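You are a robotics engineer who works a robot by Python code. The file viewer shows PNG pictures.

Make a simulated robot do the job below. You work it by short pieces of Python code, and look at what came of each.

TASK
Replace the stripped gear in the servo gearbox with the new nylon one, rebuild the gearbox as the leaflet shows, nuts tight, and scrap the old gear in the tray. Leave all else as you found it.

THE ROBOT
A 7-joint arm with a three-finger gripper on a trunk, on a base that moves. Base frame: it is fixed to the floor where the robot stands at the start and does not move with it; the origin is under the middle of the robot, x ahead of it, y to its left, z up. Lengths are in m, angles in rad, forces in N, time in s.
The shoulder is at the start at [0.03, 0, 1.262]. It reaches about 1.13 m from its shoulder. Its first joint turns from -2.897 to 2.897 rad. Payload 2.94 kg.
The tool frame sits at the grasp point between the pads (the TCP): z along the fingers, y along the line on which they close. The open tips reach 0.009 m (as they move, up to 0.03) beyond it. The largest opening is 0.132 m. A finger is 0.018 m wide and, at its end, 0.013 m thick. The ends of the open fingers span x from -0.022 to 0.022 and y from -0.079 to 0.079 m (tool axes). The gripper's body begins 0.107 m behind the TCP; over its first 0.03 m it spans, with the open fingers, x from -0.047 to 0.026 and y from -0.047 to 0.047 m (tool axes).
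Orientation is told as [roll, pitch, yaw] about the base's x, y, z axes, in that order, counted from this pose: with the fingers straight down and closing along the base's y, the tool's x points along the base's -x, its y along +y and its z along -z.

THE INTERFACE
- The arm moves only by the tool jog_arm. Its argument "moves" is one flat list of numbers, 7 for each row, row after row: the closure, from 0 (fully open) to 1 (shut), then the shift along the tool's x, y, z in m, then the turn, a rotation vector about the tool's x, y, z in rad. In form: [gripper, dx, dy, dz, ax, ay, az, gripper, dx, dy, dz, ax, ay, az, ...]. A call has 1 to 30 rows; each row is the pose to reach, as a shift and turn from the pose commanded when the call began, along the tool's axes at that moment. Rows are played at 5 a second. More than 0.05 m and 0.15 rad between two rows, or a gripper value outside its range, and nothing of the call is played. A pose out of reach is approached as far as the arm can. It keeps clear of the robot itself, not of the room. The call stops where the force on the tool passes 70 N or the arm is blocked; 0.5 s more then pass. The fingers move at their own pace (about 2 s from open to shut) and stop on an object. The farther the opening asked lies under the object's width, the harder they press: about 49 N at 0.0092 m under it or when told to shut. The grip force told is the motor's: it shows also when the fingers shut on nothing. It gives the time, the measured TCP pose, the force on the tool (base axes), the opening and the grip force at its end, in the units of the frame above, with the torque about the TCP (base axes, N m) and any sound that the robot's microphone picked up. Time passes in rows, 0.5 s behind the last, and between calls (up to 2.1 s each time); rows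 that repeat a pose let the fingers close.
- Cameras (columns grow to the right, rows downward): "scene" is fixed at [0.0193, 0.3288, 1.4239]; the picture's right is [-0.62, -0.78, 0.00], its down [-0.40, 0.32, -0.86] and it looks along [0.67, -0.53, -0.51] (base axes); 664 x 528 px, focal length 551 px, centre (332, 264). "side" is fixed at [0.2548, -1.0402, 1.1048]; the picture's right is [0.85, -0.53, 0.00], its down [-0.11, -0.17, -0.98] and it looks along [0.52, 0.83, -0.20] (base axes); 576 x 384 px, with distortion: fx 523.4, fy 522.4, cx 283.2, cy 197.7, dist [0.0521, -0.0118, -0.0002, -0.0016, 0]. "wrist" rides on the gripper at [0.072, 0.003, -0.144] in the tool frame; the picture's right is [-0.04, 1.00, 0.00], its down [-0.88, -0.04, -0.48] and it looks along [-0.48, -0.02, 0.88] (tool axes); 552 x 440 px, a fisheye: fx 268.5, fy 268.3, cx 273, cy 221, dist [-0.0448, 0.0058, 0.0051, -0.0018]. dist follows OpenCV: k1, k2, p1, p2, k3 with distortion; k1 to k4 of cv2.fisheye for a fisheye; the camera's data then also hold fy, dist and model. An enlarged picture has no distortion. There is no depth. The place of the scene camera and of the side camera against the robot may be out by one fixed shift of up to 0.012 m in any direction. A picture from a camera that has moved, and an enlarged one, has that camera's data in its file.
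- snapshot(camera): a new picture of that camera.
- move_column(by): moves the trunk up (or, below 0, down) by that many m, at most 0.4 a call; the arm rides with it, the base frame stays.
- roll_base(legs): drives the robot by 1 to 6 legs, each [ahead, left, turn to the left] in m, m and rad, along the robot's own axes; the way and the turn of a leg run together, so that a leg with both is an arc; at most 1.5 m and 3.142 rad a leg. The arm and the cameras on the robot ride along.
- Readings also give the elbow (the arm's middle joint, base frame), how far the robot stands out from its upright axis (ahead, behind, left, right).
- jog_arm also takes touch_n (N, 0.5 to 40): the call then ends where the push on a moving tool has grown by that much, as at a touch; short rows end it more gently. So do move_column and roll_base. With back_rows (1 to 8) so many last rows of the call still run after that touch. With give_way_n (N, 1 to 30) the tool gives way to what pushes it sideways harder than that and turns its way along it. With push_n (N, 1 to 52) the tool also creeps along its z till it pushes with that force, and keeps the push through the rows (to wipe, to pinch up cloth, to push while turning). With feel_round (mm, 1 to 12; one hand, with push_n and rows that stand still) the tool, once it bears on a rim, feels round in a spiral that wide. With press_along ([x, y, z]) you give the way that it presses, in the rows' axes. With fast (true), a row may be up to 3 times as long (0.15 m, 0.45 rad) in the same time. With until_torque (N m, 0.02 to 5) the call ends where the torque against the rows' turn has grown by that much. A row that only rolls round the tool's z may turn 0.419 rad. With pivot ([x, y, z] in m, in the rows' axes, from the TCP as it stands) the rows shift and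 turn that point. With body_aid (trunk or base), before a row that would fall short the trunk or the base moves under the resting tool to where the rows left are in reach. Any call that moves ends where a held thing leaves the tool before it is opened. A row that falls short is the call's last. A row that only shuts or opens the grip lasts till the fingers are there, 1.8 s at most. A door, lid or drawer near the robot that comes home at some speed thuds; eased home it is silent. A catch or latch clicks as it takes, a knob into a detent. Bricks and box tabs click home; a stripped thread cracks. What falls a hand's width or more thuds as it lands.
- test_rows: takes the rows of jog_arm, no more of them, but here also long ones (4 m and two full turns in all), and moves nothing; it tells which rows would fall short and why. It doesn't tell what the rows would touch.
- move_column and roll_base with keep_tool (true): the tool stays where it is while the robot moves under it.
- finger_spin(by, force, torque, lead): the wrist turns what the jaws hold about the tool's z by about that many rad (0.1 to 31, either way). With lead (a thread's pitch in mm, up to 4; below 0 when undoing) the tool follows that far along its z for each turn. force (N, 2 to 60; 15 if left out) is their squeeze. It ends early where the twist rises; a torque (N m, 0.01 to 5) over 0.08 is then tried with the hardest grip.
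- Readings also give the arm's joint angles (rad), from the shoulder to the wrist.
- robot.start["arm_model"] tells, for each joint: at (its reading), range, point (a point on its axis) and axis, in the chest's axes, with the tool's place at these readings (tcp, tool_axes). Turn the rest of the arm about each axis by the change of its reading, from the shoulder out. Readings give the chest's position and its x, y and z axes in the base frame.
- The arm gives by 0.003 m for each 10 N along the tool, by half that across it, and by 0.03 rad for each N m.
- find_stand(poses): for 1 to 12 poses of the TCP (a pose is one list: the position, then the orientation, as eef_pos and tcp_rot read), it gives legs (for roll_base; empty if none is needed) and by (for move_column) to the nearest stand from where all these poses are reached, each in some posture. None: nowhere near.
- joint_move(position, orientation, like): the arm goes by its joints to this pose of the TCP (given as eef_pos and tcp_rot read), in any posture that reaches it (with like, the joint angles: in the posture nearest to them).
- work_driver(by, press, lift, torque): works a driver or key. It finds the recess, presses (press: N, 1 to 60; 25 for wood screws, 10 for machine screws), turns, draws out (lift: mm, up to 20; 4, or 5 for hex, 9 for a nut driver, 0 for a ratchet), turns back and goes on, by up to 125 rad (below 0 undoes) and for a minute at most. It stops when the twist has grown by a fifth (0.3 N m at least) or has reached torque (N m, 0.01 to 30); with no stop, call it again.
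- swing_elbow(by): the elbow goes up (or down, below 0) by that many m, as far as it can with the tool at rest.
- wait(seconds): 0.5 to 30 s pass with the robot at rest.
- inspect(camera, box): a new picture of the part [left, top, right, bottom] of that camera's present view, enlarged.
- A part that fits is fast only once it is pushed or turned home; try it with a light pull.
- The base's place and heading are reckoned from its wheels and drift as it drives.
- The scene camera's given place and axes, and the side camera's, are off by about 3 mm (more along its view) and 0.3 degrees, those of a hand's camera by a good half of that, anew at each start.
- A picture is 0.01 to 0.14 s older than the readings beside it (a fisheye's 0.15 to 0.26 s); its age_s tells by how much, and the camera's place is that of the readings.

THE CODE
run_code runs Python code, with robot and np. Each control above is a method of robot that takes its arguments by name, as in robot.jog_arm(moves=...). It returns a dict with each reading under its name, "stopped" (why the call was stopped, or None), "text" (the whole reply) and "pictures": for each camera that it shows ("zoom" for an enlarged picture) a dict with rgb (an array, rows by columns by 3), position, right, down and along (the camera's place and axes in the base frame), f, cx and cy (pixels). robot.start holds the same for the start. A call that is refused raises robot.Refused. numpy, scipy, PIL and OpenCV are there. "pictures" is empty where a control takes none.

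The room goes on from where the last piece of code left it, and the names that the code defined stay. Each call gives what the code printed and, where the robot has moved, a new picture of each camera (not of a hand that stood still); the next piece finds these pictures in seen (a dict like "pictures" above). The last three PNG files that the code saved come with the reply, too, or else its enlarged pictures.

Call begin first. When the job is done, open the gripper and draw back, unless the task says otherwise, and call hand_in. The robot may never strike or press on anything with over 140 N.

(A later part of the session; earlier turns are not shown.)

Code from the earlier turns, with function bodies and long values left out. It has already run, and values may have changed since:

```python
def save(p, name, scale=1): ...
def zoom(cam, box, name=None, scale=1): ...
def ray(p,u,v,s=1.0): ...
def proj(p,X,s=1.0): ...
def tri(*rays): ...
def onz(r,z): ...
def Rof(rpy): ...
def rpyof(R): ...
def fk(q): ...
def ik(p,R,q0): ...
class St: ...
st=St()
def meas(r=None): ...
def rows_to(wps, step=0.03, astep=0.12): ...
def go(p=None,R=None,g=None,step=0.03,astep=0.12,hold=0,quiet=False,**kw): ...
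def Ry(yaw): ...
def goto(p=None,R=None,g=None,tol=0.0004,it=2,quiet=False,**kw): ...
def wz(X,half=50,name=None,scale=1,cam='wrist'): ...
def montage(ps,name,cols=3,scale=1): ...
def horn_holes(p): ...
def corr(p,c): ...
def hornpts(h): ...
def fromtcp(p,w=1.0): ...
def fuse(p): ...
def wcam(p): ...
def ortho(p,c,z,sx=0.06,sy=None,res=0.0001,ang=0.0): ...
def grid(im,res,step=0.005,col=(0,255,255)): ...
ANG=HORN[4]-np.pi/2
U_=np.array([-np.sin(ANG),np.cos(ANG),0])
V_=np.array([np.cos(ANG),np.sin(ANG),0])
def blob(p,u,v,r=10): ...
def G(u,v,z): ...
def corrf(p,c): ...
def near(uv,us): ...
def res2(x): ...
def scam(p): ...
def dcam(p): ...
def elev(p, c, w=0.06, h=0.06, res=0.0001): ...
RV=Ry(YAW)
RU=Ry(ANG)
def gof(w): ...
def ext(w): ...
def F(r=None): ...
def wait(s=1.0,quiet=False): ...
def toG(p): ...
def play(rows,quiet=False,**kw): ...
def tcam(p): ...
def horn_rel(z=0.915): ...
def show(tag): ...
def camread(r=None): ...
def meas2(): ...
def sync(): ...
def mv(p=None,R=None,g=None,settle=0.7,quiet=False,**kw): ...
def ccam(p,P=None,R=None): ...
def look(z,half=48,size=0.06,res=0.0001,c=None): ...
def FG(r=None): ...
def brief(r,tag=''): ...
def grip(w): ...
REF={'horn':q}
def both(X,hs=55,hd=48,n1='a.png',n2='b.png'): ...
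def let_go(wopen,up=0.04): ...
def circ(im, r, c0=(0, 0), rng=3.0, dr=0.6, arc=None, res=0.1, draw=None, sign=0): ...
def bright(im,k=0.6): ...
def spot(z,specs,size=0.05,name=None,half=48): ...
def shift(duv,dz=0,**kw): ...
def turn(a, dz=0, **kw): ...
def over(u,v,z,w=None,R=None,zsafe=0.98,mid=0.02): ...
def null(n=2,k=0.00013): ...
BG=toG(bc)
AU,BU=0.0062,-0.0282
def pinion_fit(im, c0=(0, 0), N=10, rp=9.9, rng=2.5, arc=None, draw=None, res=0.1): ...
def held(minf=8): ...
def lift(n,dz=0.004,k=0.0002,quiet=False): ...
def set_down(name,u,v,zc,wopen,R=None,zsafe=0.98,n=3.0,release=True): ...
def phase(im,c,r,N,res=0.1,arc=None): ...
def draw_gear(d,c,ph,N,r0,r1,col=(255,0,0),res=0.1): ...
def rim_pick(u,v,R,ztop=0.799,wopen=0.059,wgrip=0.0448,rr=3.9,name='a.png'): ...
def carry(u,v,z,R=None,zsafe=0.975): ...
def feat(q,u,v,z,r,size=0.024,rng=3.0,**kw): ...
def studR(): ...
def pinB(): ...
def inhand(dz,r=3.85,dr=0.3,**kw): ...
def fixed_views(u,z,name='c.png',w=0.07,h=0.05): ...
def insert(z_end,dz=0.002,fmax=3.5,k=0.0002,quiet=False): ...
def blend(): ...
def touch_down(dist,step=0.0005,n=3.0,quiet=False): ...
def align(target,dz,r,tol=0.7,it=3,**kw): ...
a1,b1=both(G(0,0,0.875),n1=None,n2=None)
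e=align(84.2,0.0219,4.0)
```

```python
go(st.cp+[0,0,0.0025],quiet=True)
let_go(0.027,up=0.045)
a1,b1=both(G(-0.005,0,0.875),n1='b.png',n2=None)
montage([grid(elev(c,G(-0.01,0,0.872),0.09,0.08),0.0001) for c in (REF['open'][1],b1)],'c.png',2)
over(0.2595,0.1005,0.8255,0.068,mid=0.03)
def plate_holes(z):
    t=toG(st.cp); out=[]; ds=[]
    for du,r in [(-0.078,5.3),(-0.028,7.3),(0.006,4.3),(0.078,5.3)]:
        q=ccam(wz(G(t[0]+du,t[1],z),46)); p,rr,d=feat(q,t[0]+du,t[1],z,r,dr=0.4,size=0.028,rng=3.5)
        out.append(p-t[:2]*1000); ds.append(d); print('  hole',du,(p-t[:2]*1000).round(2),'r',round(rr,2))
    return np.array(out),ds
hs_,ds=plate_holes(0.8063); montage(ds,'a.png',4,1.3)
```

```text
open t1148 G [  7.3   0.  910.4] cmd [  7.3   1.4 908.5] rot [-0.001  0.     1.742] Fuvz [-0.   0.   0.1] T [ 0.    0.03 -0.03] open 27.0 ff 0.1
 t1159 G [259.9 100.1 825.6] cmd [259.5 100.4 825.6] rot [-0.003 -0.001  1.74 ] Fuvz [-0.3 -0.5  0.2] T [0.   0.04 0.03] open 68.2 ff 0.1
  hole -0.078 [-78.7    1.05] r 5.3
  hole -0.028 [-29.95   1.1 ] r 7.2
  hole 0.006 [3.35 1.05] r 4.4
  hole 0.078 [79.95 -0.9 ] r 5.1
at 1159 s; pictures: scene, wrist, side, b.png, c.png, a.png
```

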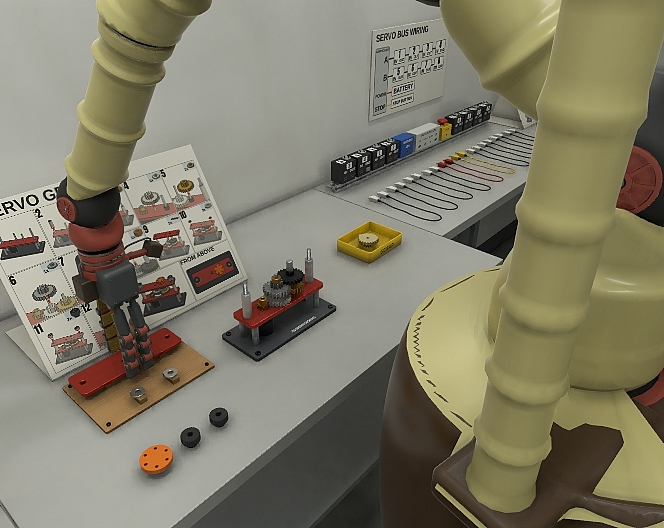

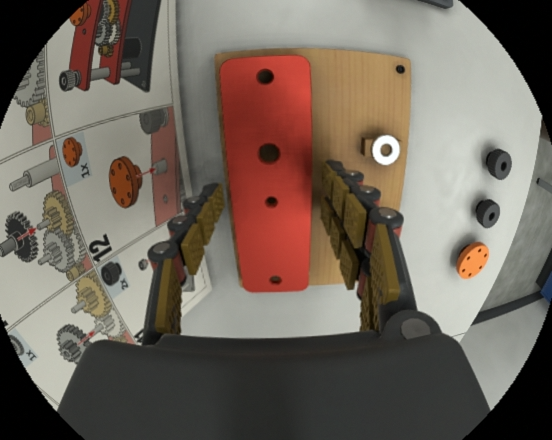

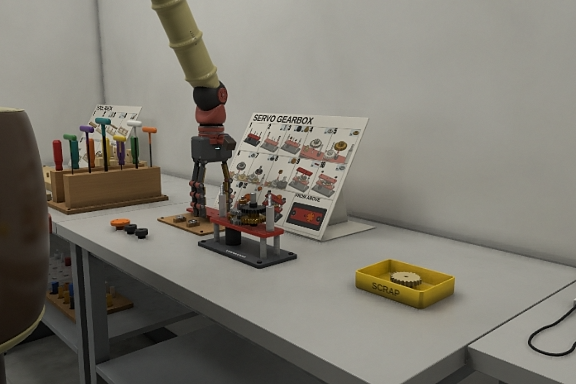

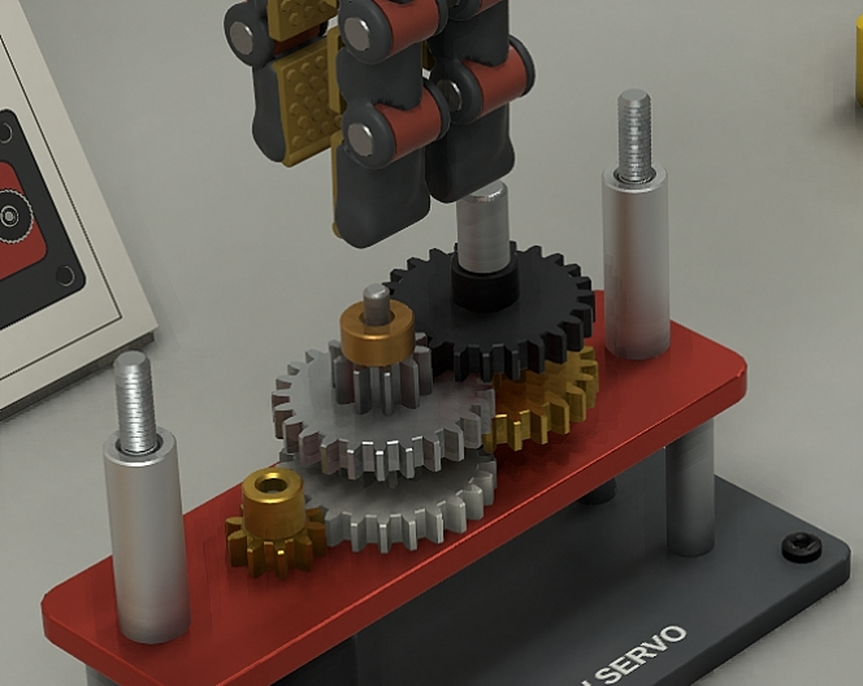

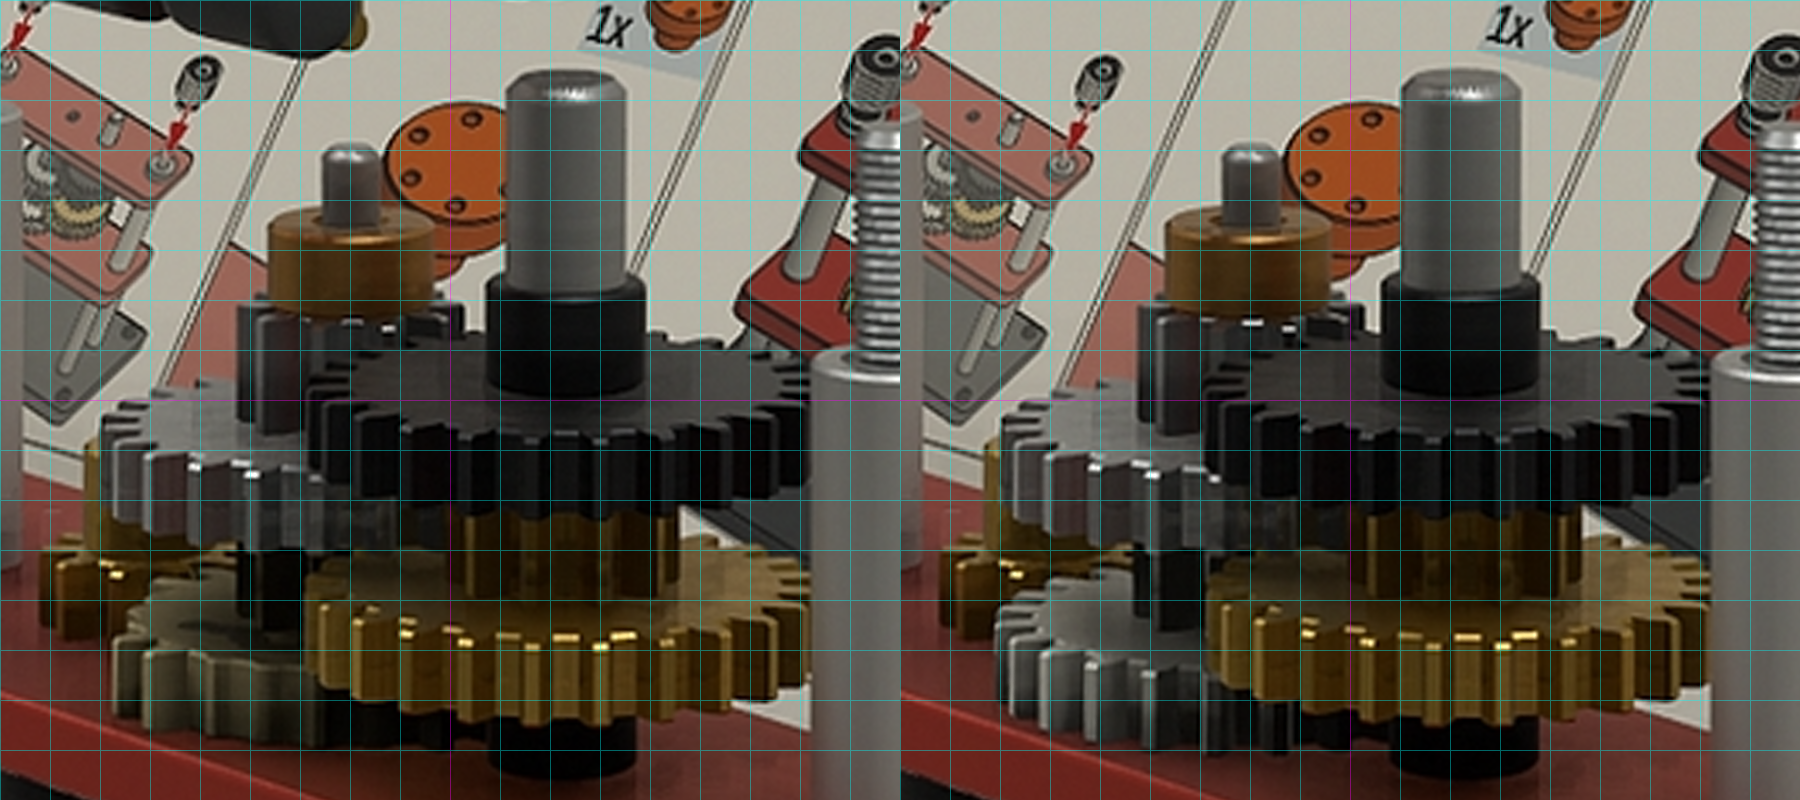

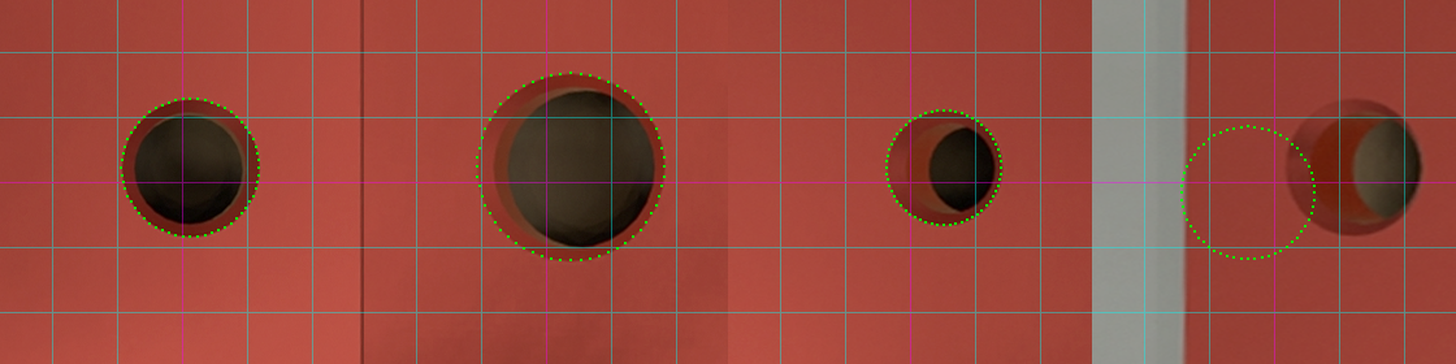

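```python
r=mv(G(0.2592,0.1012,0.8192),RV,step=0.003,touch_n=5)
hs_,ds=plate_holes(0.8003)
grip(0.048)
go(st.cp+[0,0,0.006],step=0.002,hold=3,quiet=True); brief(wait(1.5,True),'lifted'); held()
PZ=0.0189
hs_,ds=plate_holes(st.cp[2]-PZ); montage(ds,'a.png',4,1.3)
both(G(BG[0],BG[1]+0.035,0.805),hs=85,hd=70,n1='b.png',n2='c.png');
```

```text
t1161 G [258.8 100.1 818.9] cmd [259.2 101.1 819.2] rot [-0.003 -0.001  1.74 ] Fuvz [ 0.1  0.1 -0.2] T [0.02 0.01 0.01] open 68.2 ff 0.1
  hole -0.078 [-78.4   0.8] r 5.45
  hole -0.028 [-27.7   0.8] r 7.5
  hole 0.006 [6.75 0.8 ] r 4.6
  hole 0.078 [77.95  0.9 ] r 5.45
grip t1163 G [258.9 100.5 819. ] cmd [259.2 101.1 819.2] rot [-0.001  0.     1.74 ] Fuvz [-0.3 -0.1  0.6] T [-0.14 -0.06 -0.04] open 55.7 ff 35.0
lifted t1166 G [257.3 102.4 826.8] cmd [259.2 101.1 825.2] rot [-0.001  0.     1.74 ] Fuvz [ 0.1 -0.2 -1.4] T [0.01 0.02 0.  ] open 55.7 ff 34.8
  hole -0.078 [-78.45   0.45] r 5.45
  hole -0.028 [-27.85   0.45] r 7.45
  hole 0.006 [6.7  0.45] r 4.6
  hole 0.078 [77.85  0.5 ] r 5.5
at 1166 s; pictures: scene, wrist, side, a.png, b.png, c.png
```

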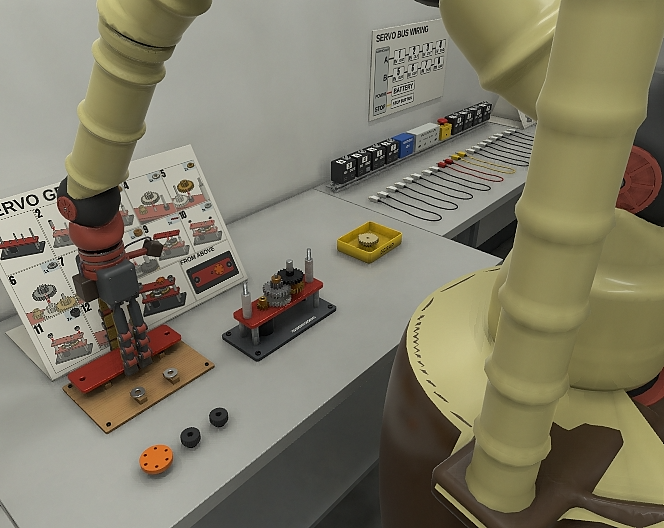

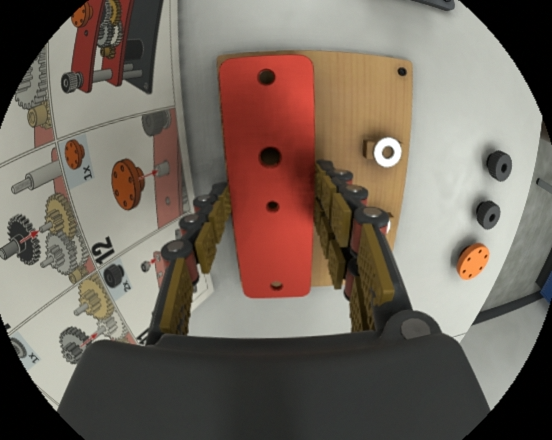

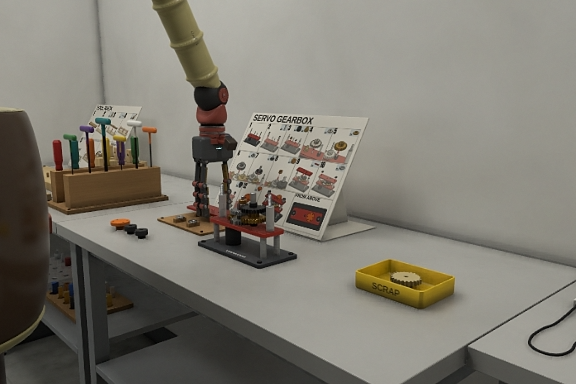

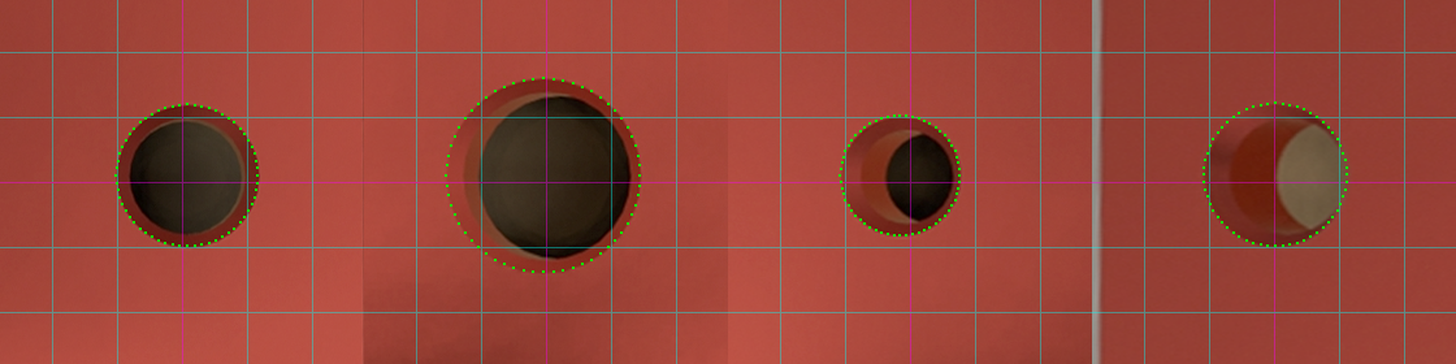

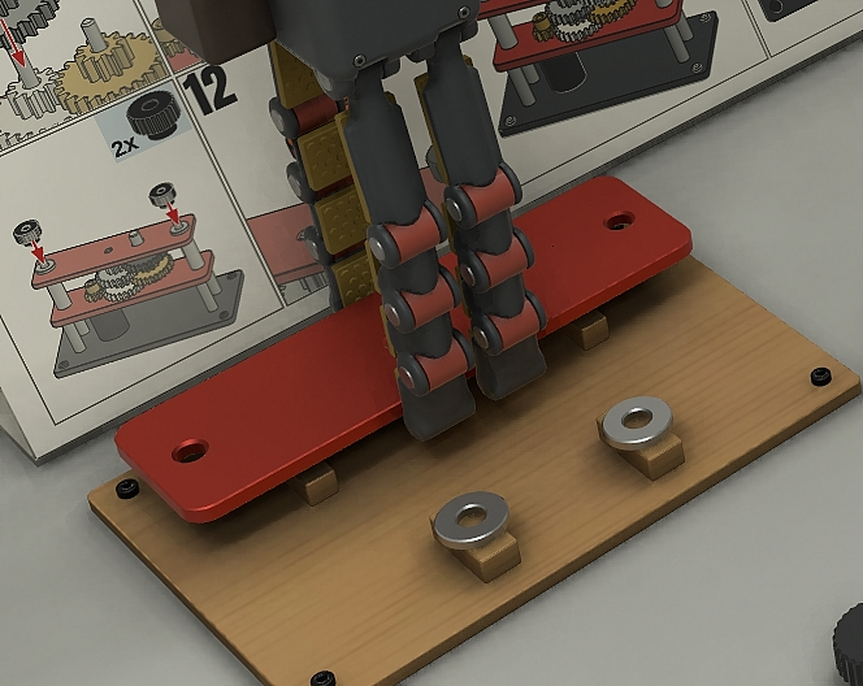

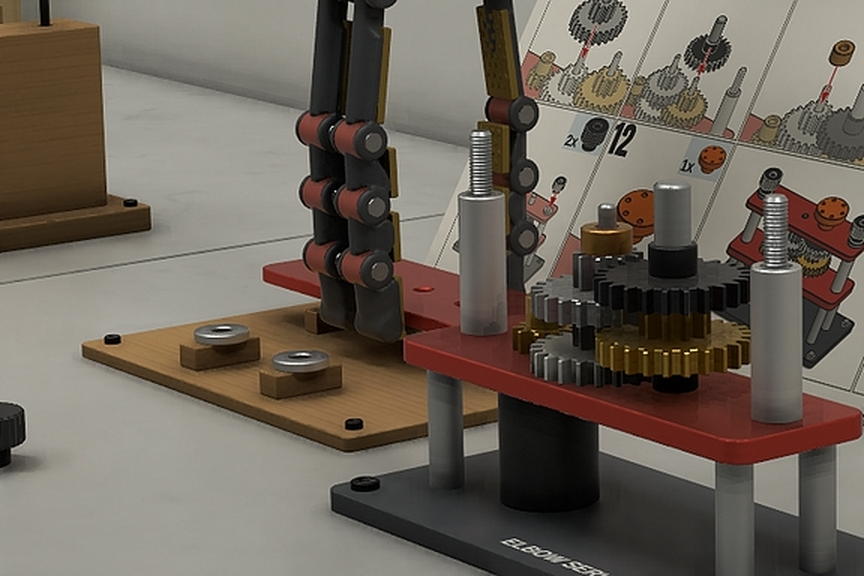

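```python
carry(0.0,0.0004,0.9398,zsafe=0.985)
def plate_check():
    t=toG(st.cp); z=st.cp[2]-PZ
    qR=ccam(wz(G(-0.078,0.0008,0.915),46))
    hR,rr,d1=feat(qR,t[0]-0.0784,t[1]+0.0004,z,5.45,dr=0.2,rng=1.0)
    sR,r2,d2=feat(qR,-0.0785,0.0008,0.9112,2.9,dr=0.2,rng=2.5)
    qB=ccam(wz(G(-0.028,0.0008,0.912),46))
    sB,r3,d3=feat(qB,-0.028,0.0008,0.9068,4.85,dr=0.2,rng=2.5,arc=[(-80,80)])
    qL=ccam(wz(G(0.078,0.0008,0.915),46))
    d4=grid(bright(ortho(qL,G(0.078,0.0008,0.9112),0.9112,0.024,0.024,0.0001,ANG)),0.0001)
    print('stud-hole R',(sR-hR).round(2),' shaft-hole B',(sB-(t[:2]*1000+[-27.85,0.45])).round(2))
    montage([d2,d3,d4],'a.png',3,1.8)
    return sR-hR
e=plate_check()
a1,b1=both(G(0,0,0.905),hs=60,hd=56,n1='b.png',n2='c.png')
```

```text
t1176 G [  1.1  -0.  938. ] cmd [  0.1   0.4 939.6] rot [-0.001  0.     1.74 ] Fuvz [ 0.2 -0.3 -1.4] T [-0.02  0.01  0.  ] open 55.7 ff 35.1
stud-hole R [-0.83 -0.47]  shaft-hole B [ 0.12 -0.32]
at 1176 s; pictures: scene, wrist, side, a.png, b.png, c.png
```

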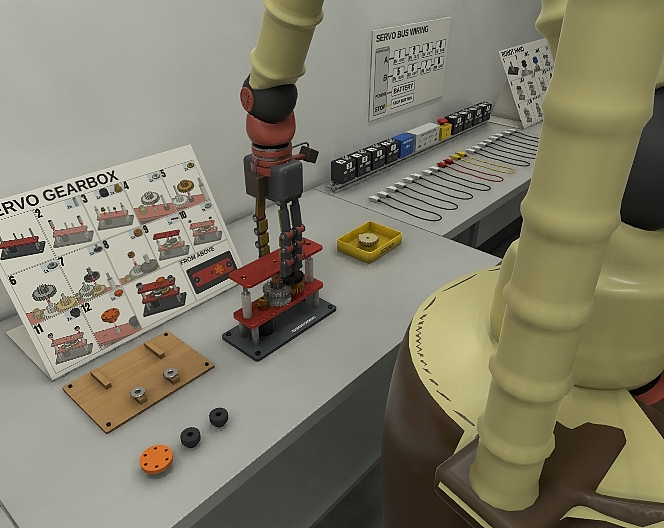

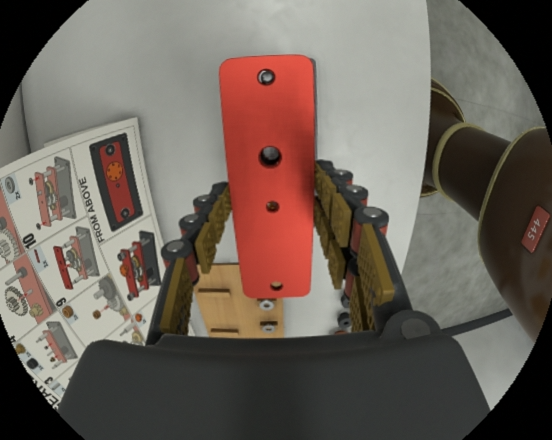

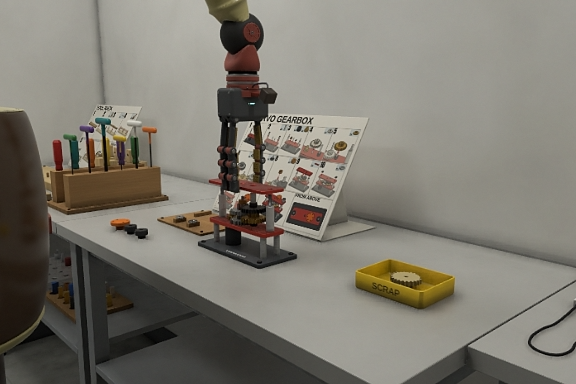

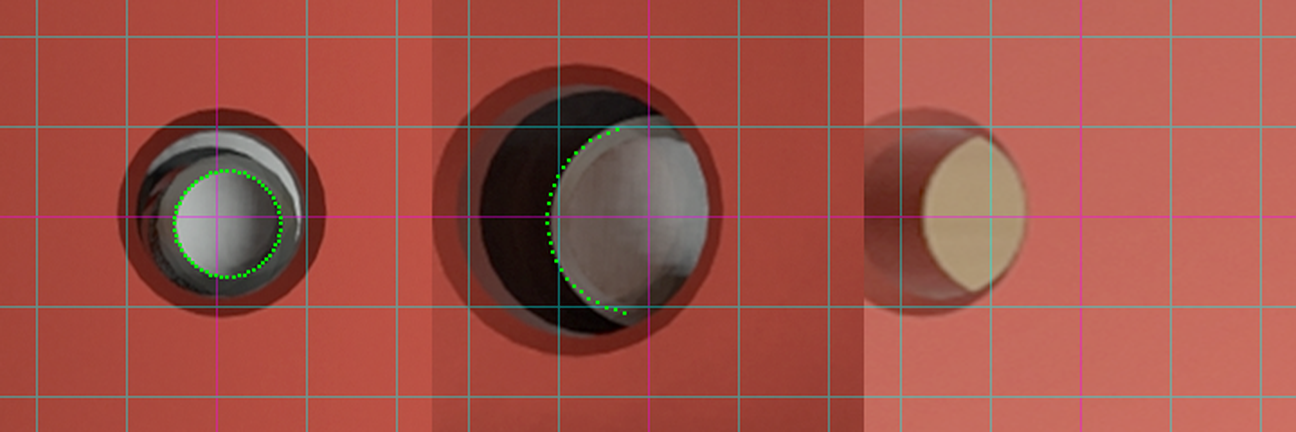

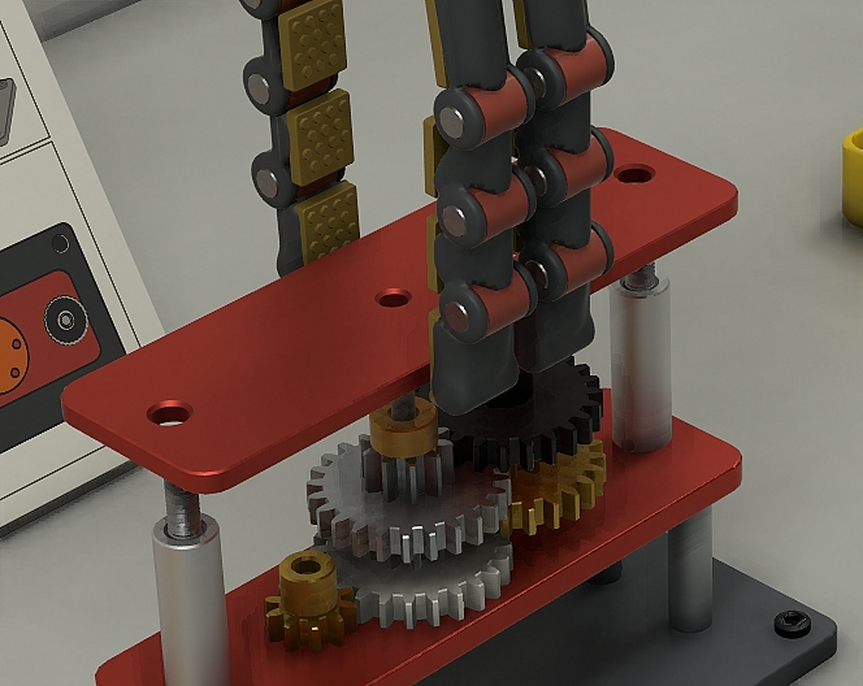

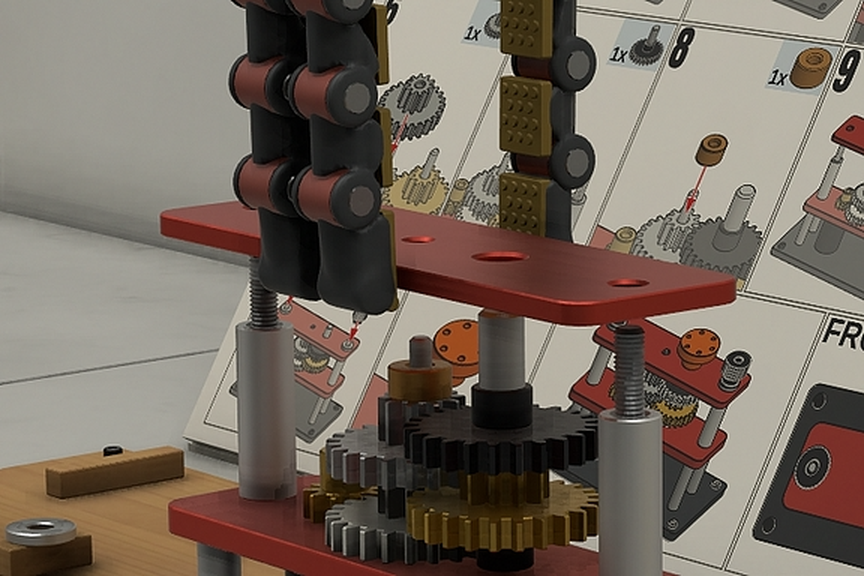

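```python
go(st.cp-U_*0.0003-V_*0.0001,hold=2,quiet=True)
ok=insert(0.909,dz=0.0015,fmax=3.0)
a1,b1=both(G(0,0,0.89),hs=60,hd=56,n1='b.png',n2='c.png')
```

```text
t1178 G [ -0.   -0.1 938.4] cmd [ -0.2   0.3 938.1] rot [-0.001  0.     1.74 ] Fuvz [ 0.4  0.2 -2. ] T [-0.02  0.03 -0.02] open 55.7 ff 34.9
 t1179 G [  0.7  -0.3 935.6] cmd [ -0.2   0.3 936.6] rot [-0.001  0.     1.74 ] Fuvz [-0.2  0.3 -1.7] T [-0.01 -0.01  0.01] open 55.7 ff 35.5
 t1180 G [ -0.9   1.2 936.1] cmd [ -0.2   0.3 935.1] rot [-0.001  0.     1.74 ] Fuvz [ 0.  -0.4 -1.5] T [-0.01  0.03  0.  ] open 55.7 ff 35.1
 t1181 G [ -0.6   0.2 934.4] cmd [ -0.2   0.3 933.6] rot [-0.001  0.     1.74 ] Fuvz [-0.3  0.2 -1.9] T [ 0.01 -0.03  0.01] open 55.7 ff 35.1
 t1182 G [ -0.3   0.7 930.9] cmd [ -0.2   0.3 932.1] rot [-0.001  0.     1.74 ] Fuvz [ 0.8  0.5 -1.2] T [ 0.03  0.02 -0.03] open 55.7 ff 34.9
 t1183 G [  1.3  -0.6 931. ] cmd [ -0.2   0.3 930.6] rot [-0.001  0.     1.74 ] Fuvz [ 0.2 -0.2 -1.7] T [0.01 0.01 0.02] open 55.7 ff 35.2
 t1184 G [  0.8   0.2 929.6] cmd [ -0.2   0.3 929.1] rot [-0.001  0.     1.74 ] Fuvz [-0.2 -0.2 -1.8] T [-0.01  0.04  0.03] open 55.7 ff 35.1
 t1185 G [ -1.1  -0.3 927.9] cmd [ -0.2   0.3 927.6] rot [-0.001  0.     1.74 ] Fuvz [-0.3 -0.1 -1.5] T [ 0.04 -0.02 -0.01] open 55.7 ff 35.0
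 t1186 G [ -1.1   1.1 926.6] cmd [ -0.2   0.3 926.1] rot [-0.001  0.     1.74 ] Fuvz [ 0.2  0.  -1.6] T [0.01 0.01 0.01] open 55.7 ff 34.7
 t1188 G [  0.3  -0.3 925. ] cmd [ -0.2   0.3 924.6] rot [-0.001  0.     1.742] Fuvz [-0.1  0.9 -1.8] T [ 0.   -0.01  0.01] open 55.7 ff 35.7
 t1189 G [ -0.6   1.1 923.9] cmd [ -0.2   0.3 923.1] rot [-0.001  0.     1.74 ] Fuvz [ 0.   0.  -1.9] T [0.01 0.01 0.03] open 55.7 ff 34.9
 t1190 G [ -0.5  -0.1 922.7] cmd [ -0.2   0.3 921.6] rot [-0.001  0.     1.742] Fuvz [ 0.4  1.2 -1.6] T [-0.02 -0.03  0.05] open 55.7 ff 35.0
 t1191 G [  0.2   0.8 919.6] cmd [ -0.1   0.5 920.1] rot [-0.001  0.     1.74 ] Fuvz [ 0.2  0.1 -1.7] T [-0.01 -0.01  0.  ] open 55.7 ff 35.4
 t1192 G [  0.3   0.3 919.4] cmd [ -0.1   0.5 918.6] rot [-0.001  0.     1.74 ] Fuvz [ 0.1 -0.1 -1.9] T [ 0.   -0.01  0.04] open 55.7 ff 35.2
 t1193 G [  0.1   0.4 916.4] cmd [ -0.1   0.5 917.1] rot [-0.001  0.     1.742] Fuvz [-0.4 -0.1 -1.6] T [-0.02 -0.01  0.03] open 55.7 ff 34.9
 t1194 G [  0.3   0.5 917.4] cmd [ -0.1   0.5 915.6] rot [-0.001  0.     1.74 ] Fuvz [-0.6  0.2 -1.5] T [-0.05 -0.01 -0.01] open 55.7 ff 35.0
 t1195 G [  0.4   1.2 915.5] cmd [ -0.1   0.5 914.1] rot [-0.001  0.     1.74 ] Fuvz [-0.4 -0.2 -2. ] T [0.01 0.01 0.  ] open 55.7 ff 35.1
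 t1196 G [  1.8  -0.1 912.5] cmd [ -0.1   0.5 912.6] rot [-0.001  0.     1.74 ] Fuvz [-0.4 -0.1 -1.7] T [ 0.   -0.03  0.03] open 55.7 ff 34.9
 t1197 G [  1.2   0.2 912.4] cmd [ -0.1   0.5 911.1] rot [-0.001  0.     1.74 ] Fuvz [-0.  -0.1  1.8] T [0.29 0.02 0.01] open 55.7 ff 35.3
 t1198 G [  1.3   0.1 912.4] cmd [ -0.1   0.5 909.6] rot [-0.001  0.     1.74 ] Fuvz [-0.9 -0.3  6.3] T [-0.3   0.   -0.06] open 55.7 ff 35.6
resistance at 0.9096358396127704
at 1199 s; pictures: scene, wrist, side, b.png, c.png
```

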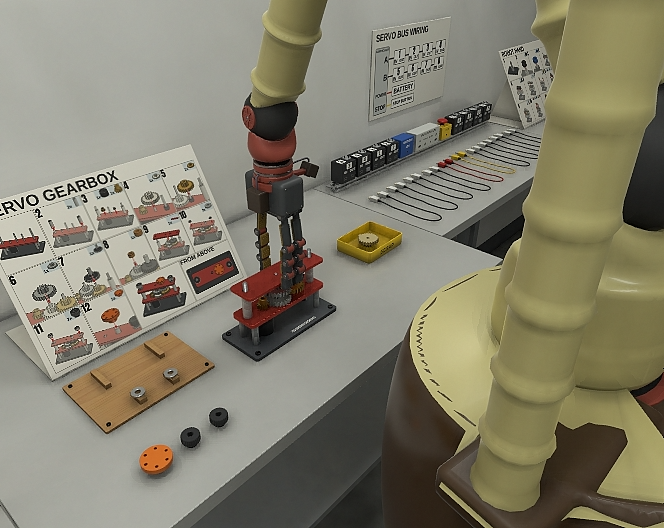

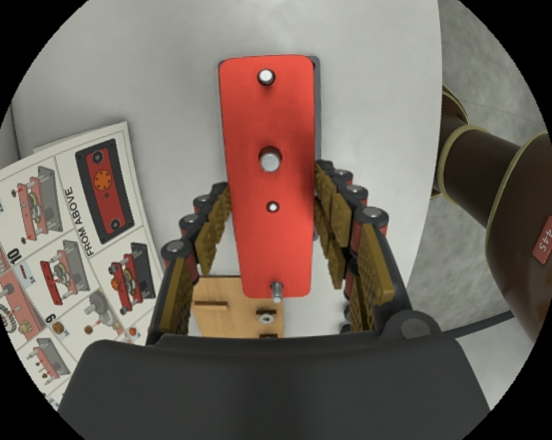

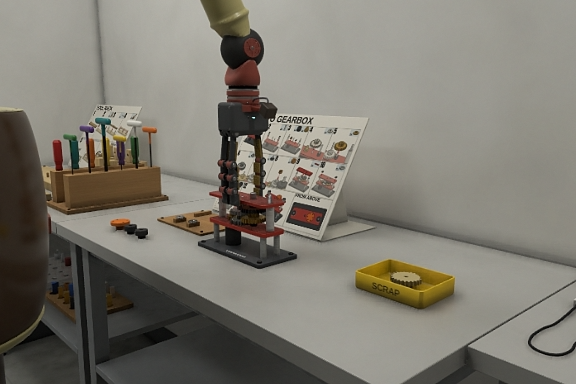

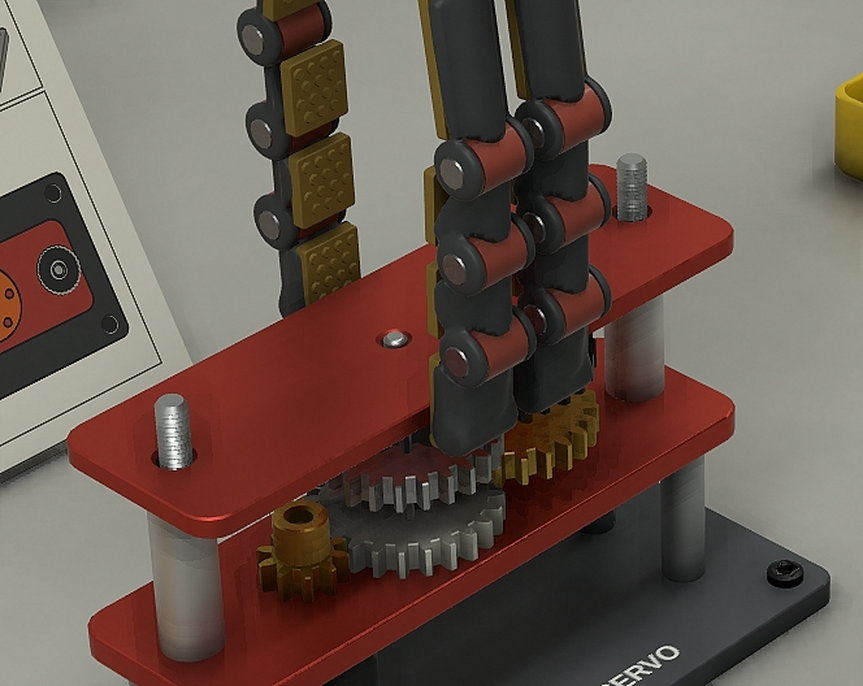

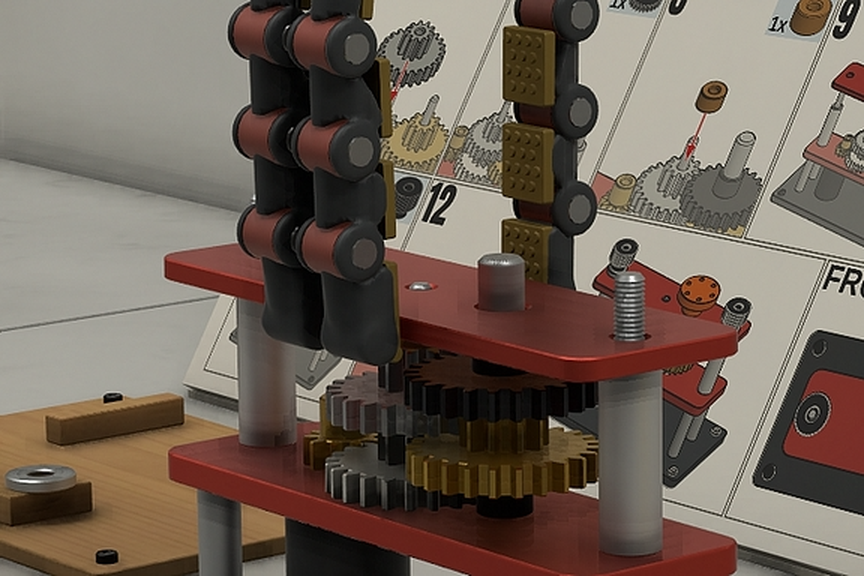

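```python
go(st.cp+[0,0,0.0015],quiet=True)
let_go(0.068,up=0.05)
def washer_pick(u,v,name='a.png'):
    over(u,v,0.835,0.032,R=RU)
    o,q,d=spot(0.7977,[dict(r=4.9,dr=0.3)])
    t=toG(st.cp)[:2]+o[0]/1000*0.7
    mv(G(t[0],t[1],0.8222),RU,step=0.003,touch_n=5)
    o,q,d=spot(0.7977,[dict(r=4.9,dr=0.3)])
    if np.linalg.norm(o[0])>1.2: shift(o[0]*0.5); o,q,d=spot(0.7977,[dict(r=4.9,dr=0.3)])
    grip(0.017)
    o0,q0,d0=spot(0.7977,[dict(r=4.9,dr=0.3)])
    go(st.cp+[0,0,0.006],step=0.002,hold=3,quiet=True); brief(wait(1.5,True),'lifted'); held()
    o1,q1,d1=spot(0.8037,[dict(r=4.9,dr=0.3)])
    montage([d0,d1],name,2)
washer_pick(0.2296,0.0207)
both(st.cp-[0,0,0.025],n1='b.png',n2='c.png');
```

```text
open t1201 G [  0.3   1.  912.2] cmd [ -0.1   0.5 911.1] rot [0.   0.   1.74] Fuvz [-0.  -0.1 -0. ] T [-0.01  0.    0.01] open 68.2 ff 0.0
 t1211 G [230.2  21.6 835.9] cmd [229.7  20.7 835. ] rot [0.    0.003 0.169] Fuvz [ 0.4  0.1 -0.3] T [ 0.01 -0.01  0.  ] open 31.8 ff 0.0
   circle [-1.8  -0.55] r 5.00 s 1.19
 t1214 G [228.   21.4 824.8] cmd [228.4  20.4 822.4] rot [0.    0.001 0.169] Fuvz [-0.2  0.1  0.2] T [-0.01  0.    0.01] open 31.8 ff 0.2
   circle [ 0.85 -0.95] r 4.95 s 1.23
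   circle [0.65 0.75] r 5.00 s 1.20
grip t1217 G [228.4  21.  822.7] cmd [228.8  19.9 822.5] rot [-0.001  0.003  0.169] Fuvz [-0.1  0.   0.1] T [-0.04  0.04 -0.01] open 20.7 ff 14.9
   circle [-0.05  0.65] r 4.85 s 1.19
lifted t1220 G [228.8  20.  827.3] cmd [228.8  19.9 828.5] rot [-0.001  0.003  0.169] Fuvz [-0.2 -0.  -0.1] T [-0.01  0.   -0.03] open 20.7 ff 14.9
   circle [-0.05  0.65] r 4.80 s 1.24
at 1220 s; pictures: scene, wrist, side, a.png, b.png, c.png
```

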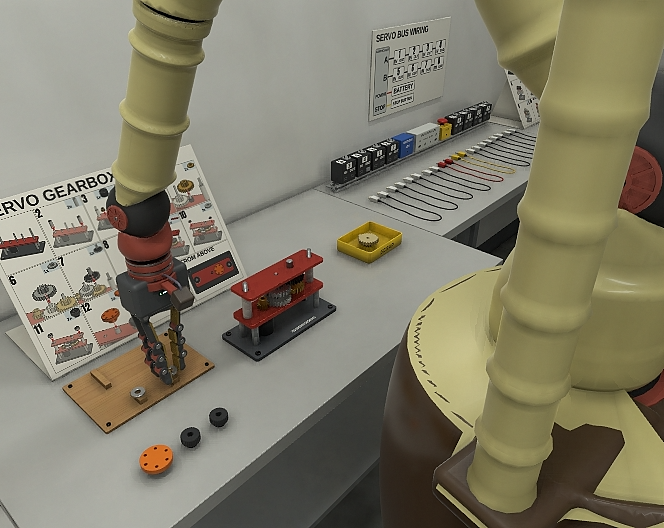

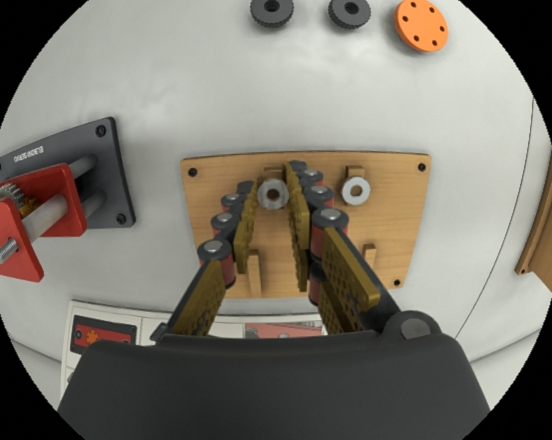

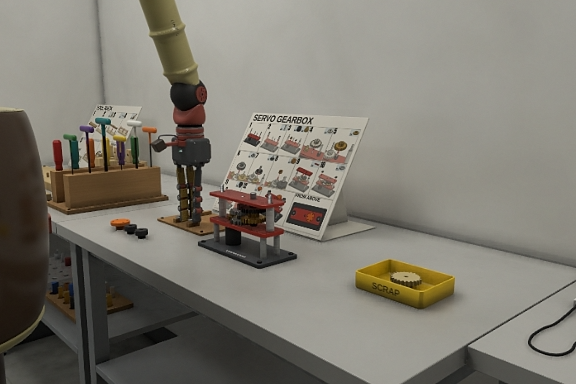

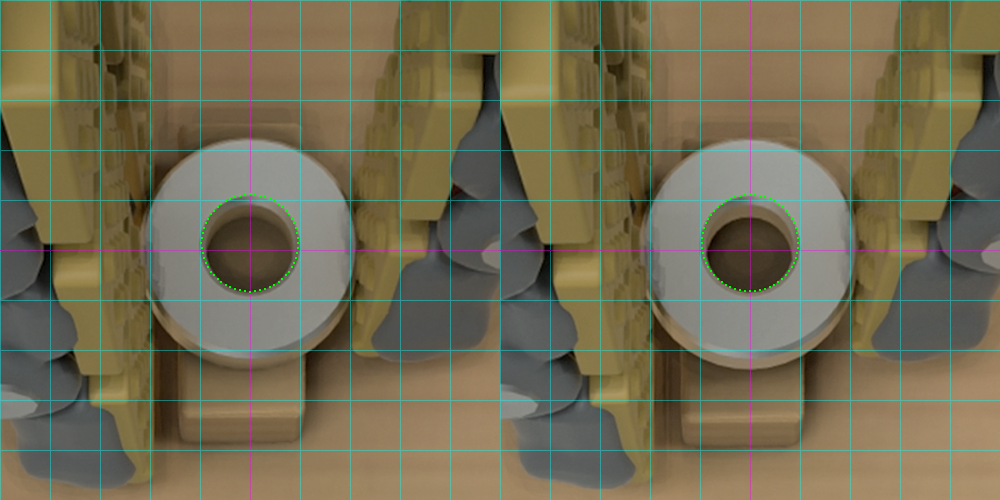

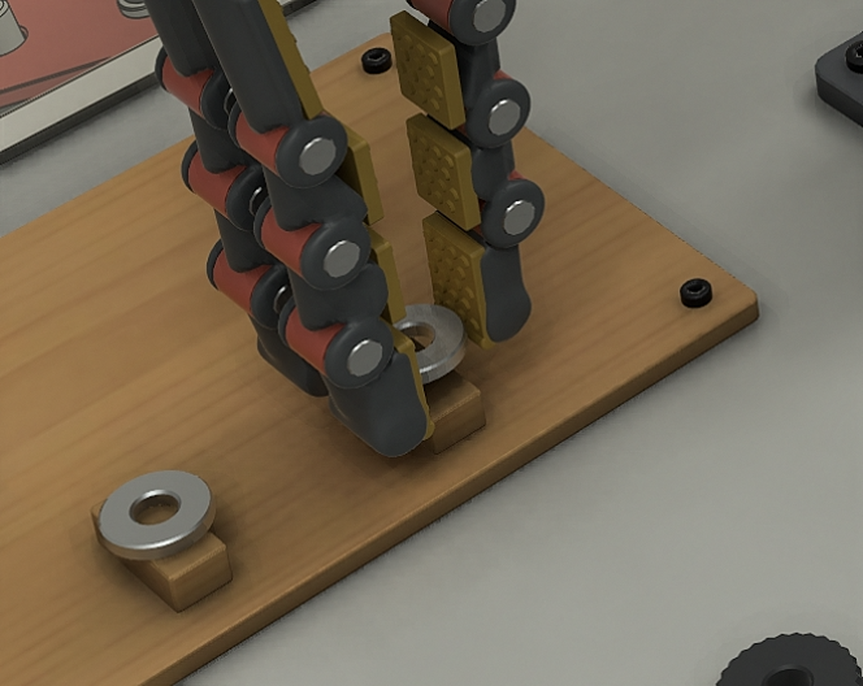

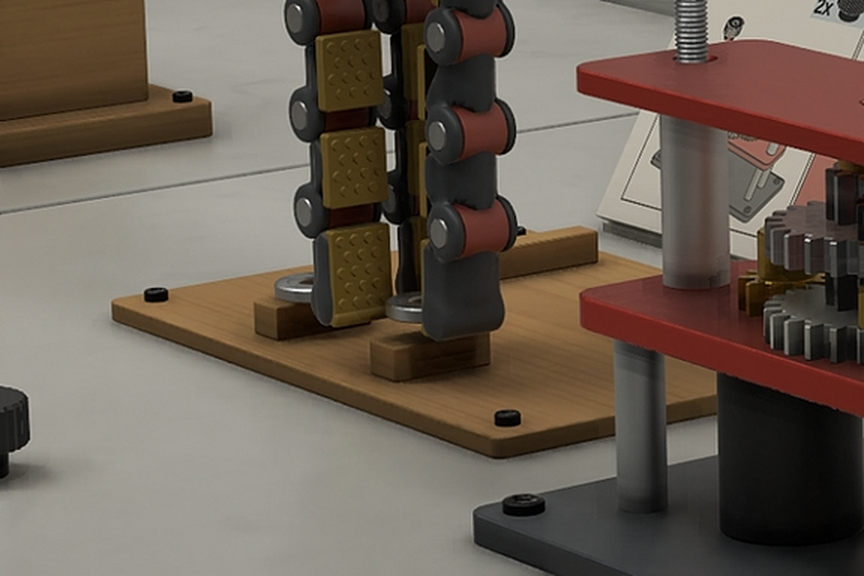

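```python
print(st.cp, st.g, toG(st.cp))
```

```text
[0.7022 0.1064 0.8285] 0.8712121212121212 [0.2288 0.0199 0.8285]
at 1220 s; pictures: none, as the robot has not moved
```

```python
carry(-0.0785-0.0004,0.0006,0.952)
a1,b1=fixed_views(-0.0785,0.918,'c.png',w=0.07,h=0.06)
q,im=look(st.cp[2]-0.0247,50,0.05); montage([q['rgb'],grid(bright(im,0.7),0.0001)],'a.png',2)
```

```text
 t1230 G [-80.4   1.  953.4] cmd [-79.    0.6 952.2] rot [ 0.004 -0.005  1.742] Fuvz [ 0.3 -0.3  0.2] T [-0.02  0.02 -0.02] open 20.7 ff 14.2
at 1230 s; pictures: scene, wrist, side, c.png, a.png
```

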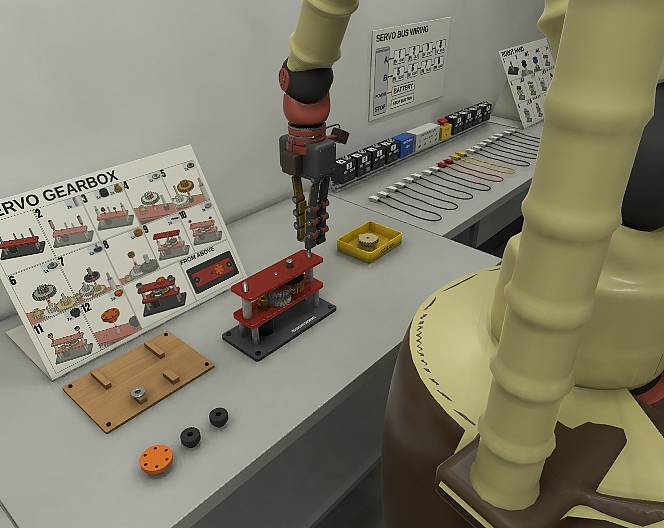

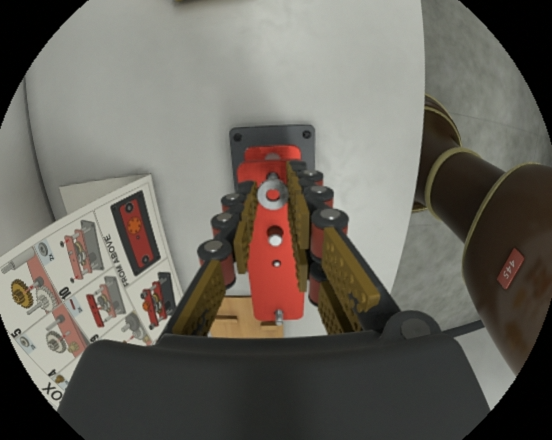

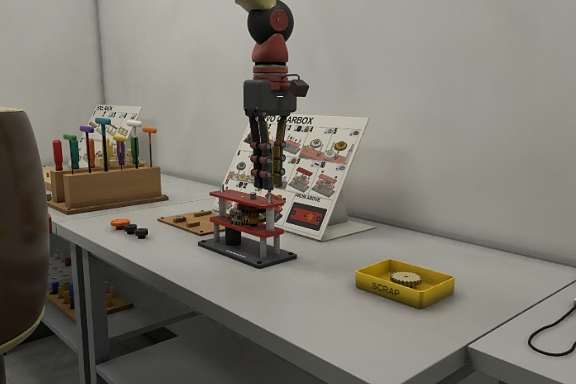

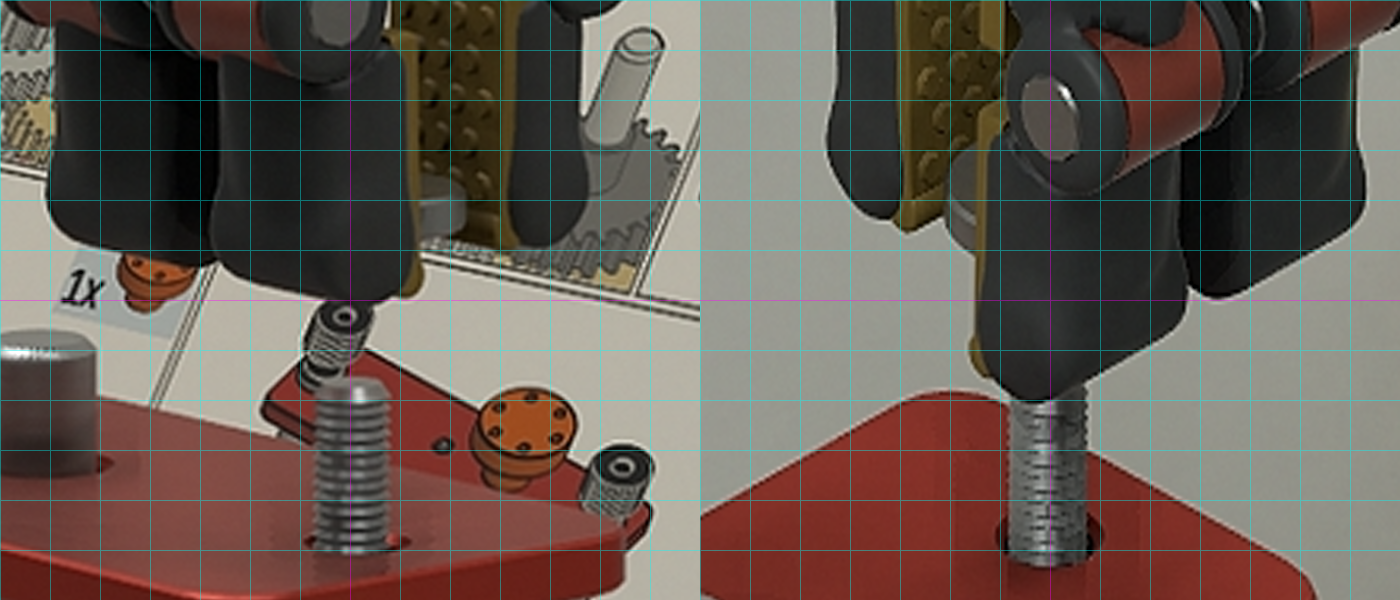

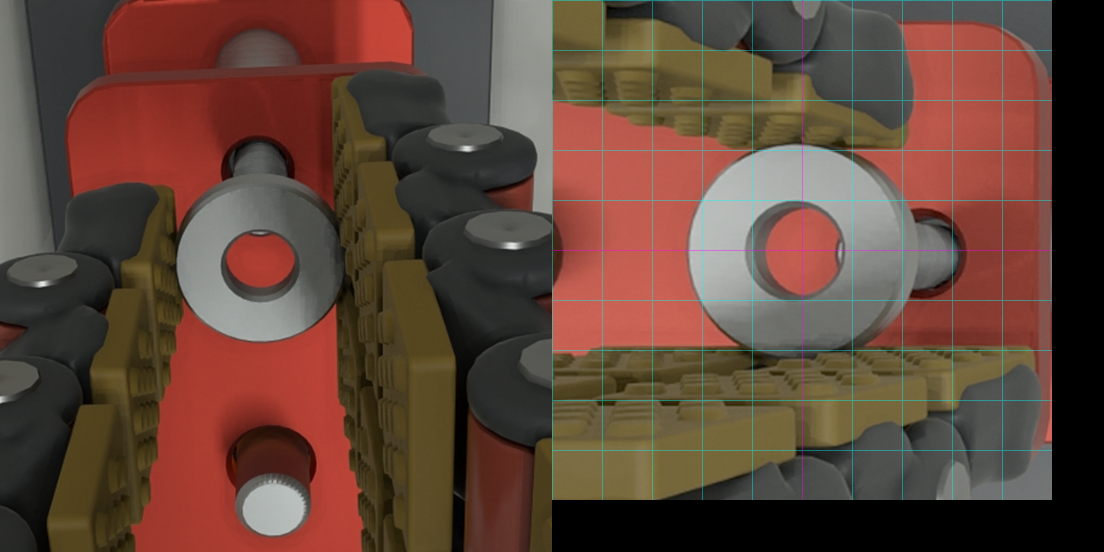

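```python
mv(st.cp-[0,0,0.010],step=0.004)
pg,r3,d3,q=inhand(0.0247,4.9)
pR,r1,d1=studR()
print(pg,r3,pR,r1)
pB,rB,dB=feat(ccam(wz(G(BU,0.0006,0.9068),46)),BU,0.0006,0.9068,5.2,dr=0.6); print('B',pB,rB)
montage([d1,d3,dB],'a.png',3,1.5); save(q,'b.png',1.5)
```

```text
t1231 G [-79.    0.7 941.4] cmd [-79.    0.6 942. ] rot [ 0.004 -0.005  1.742] Fuvz [-0.1 -0.1 -0.1] T [0.01 0.01 0.02] open 20.7 ff 13.6
[-78.3444   0.4862] 5.000000000000001 [-77.9   0.5] 3.150000000000001
B [-27.15   0.3 ] 4.8500000000000005
at 1231 s; pictures: scene, wrist, side, a.png, b.png
```

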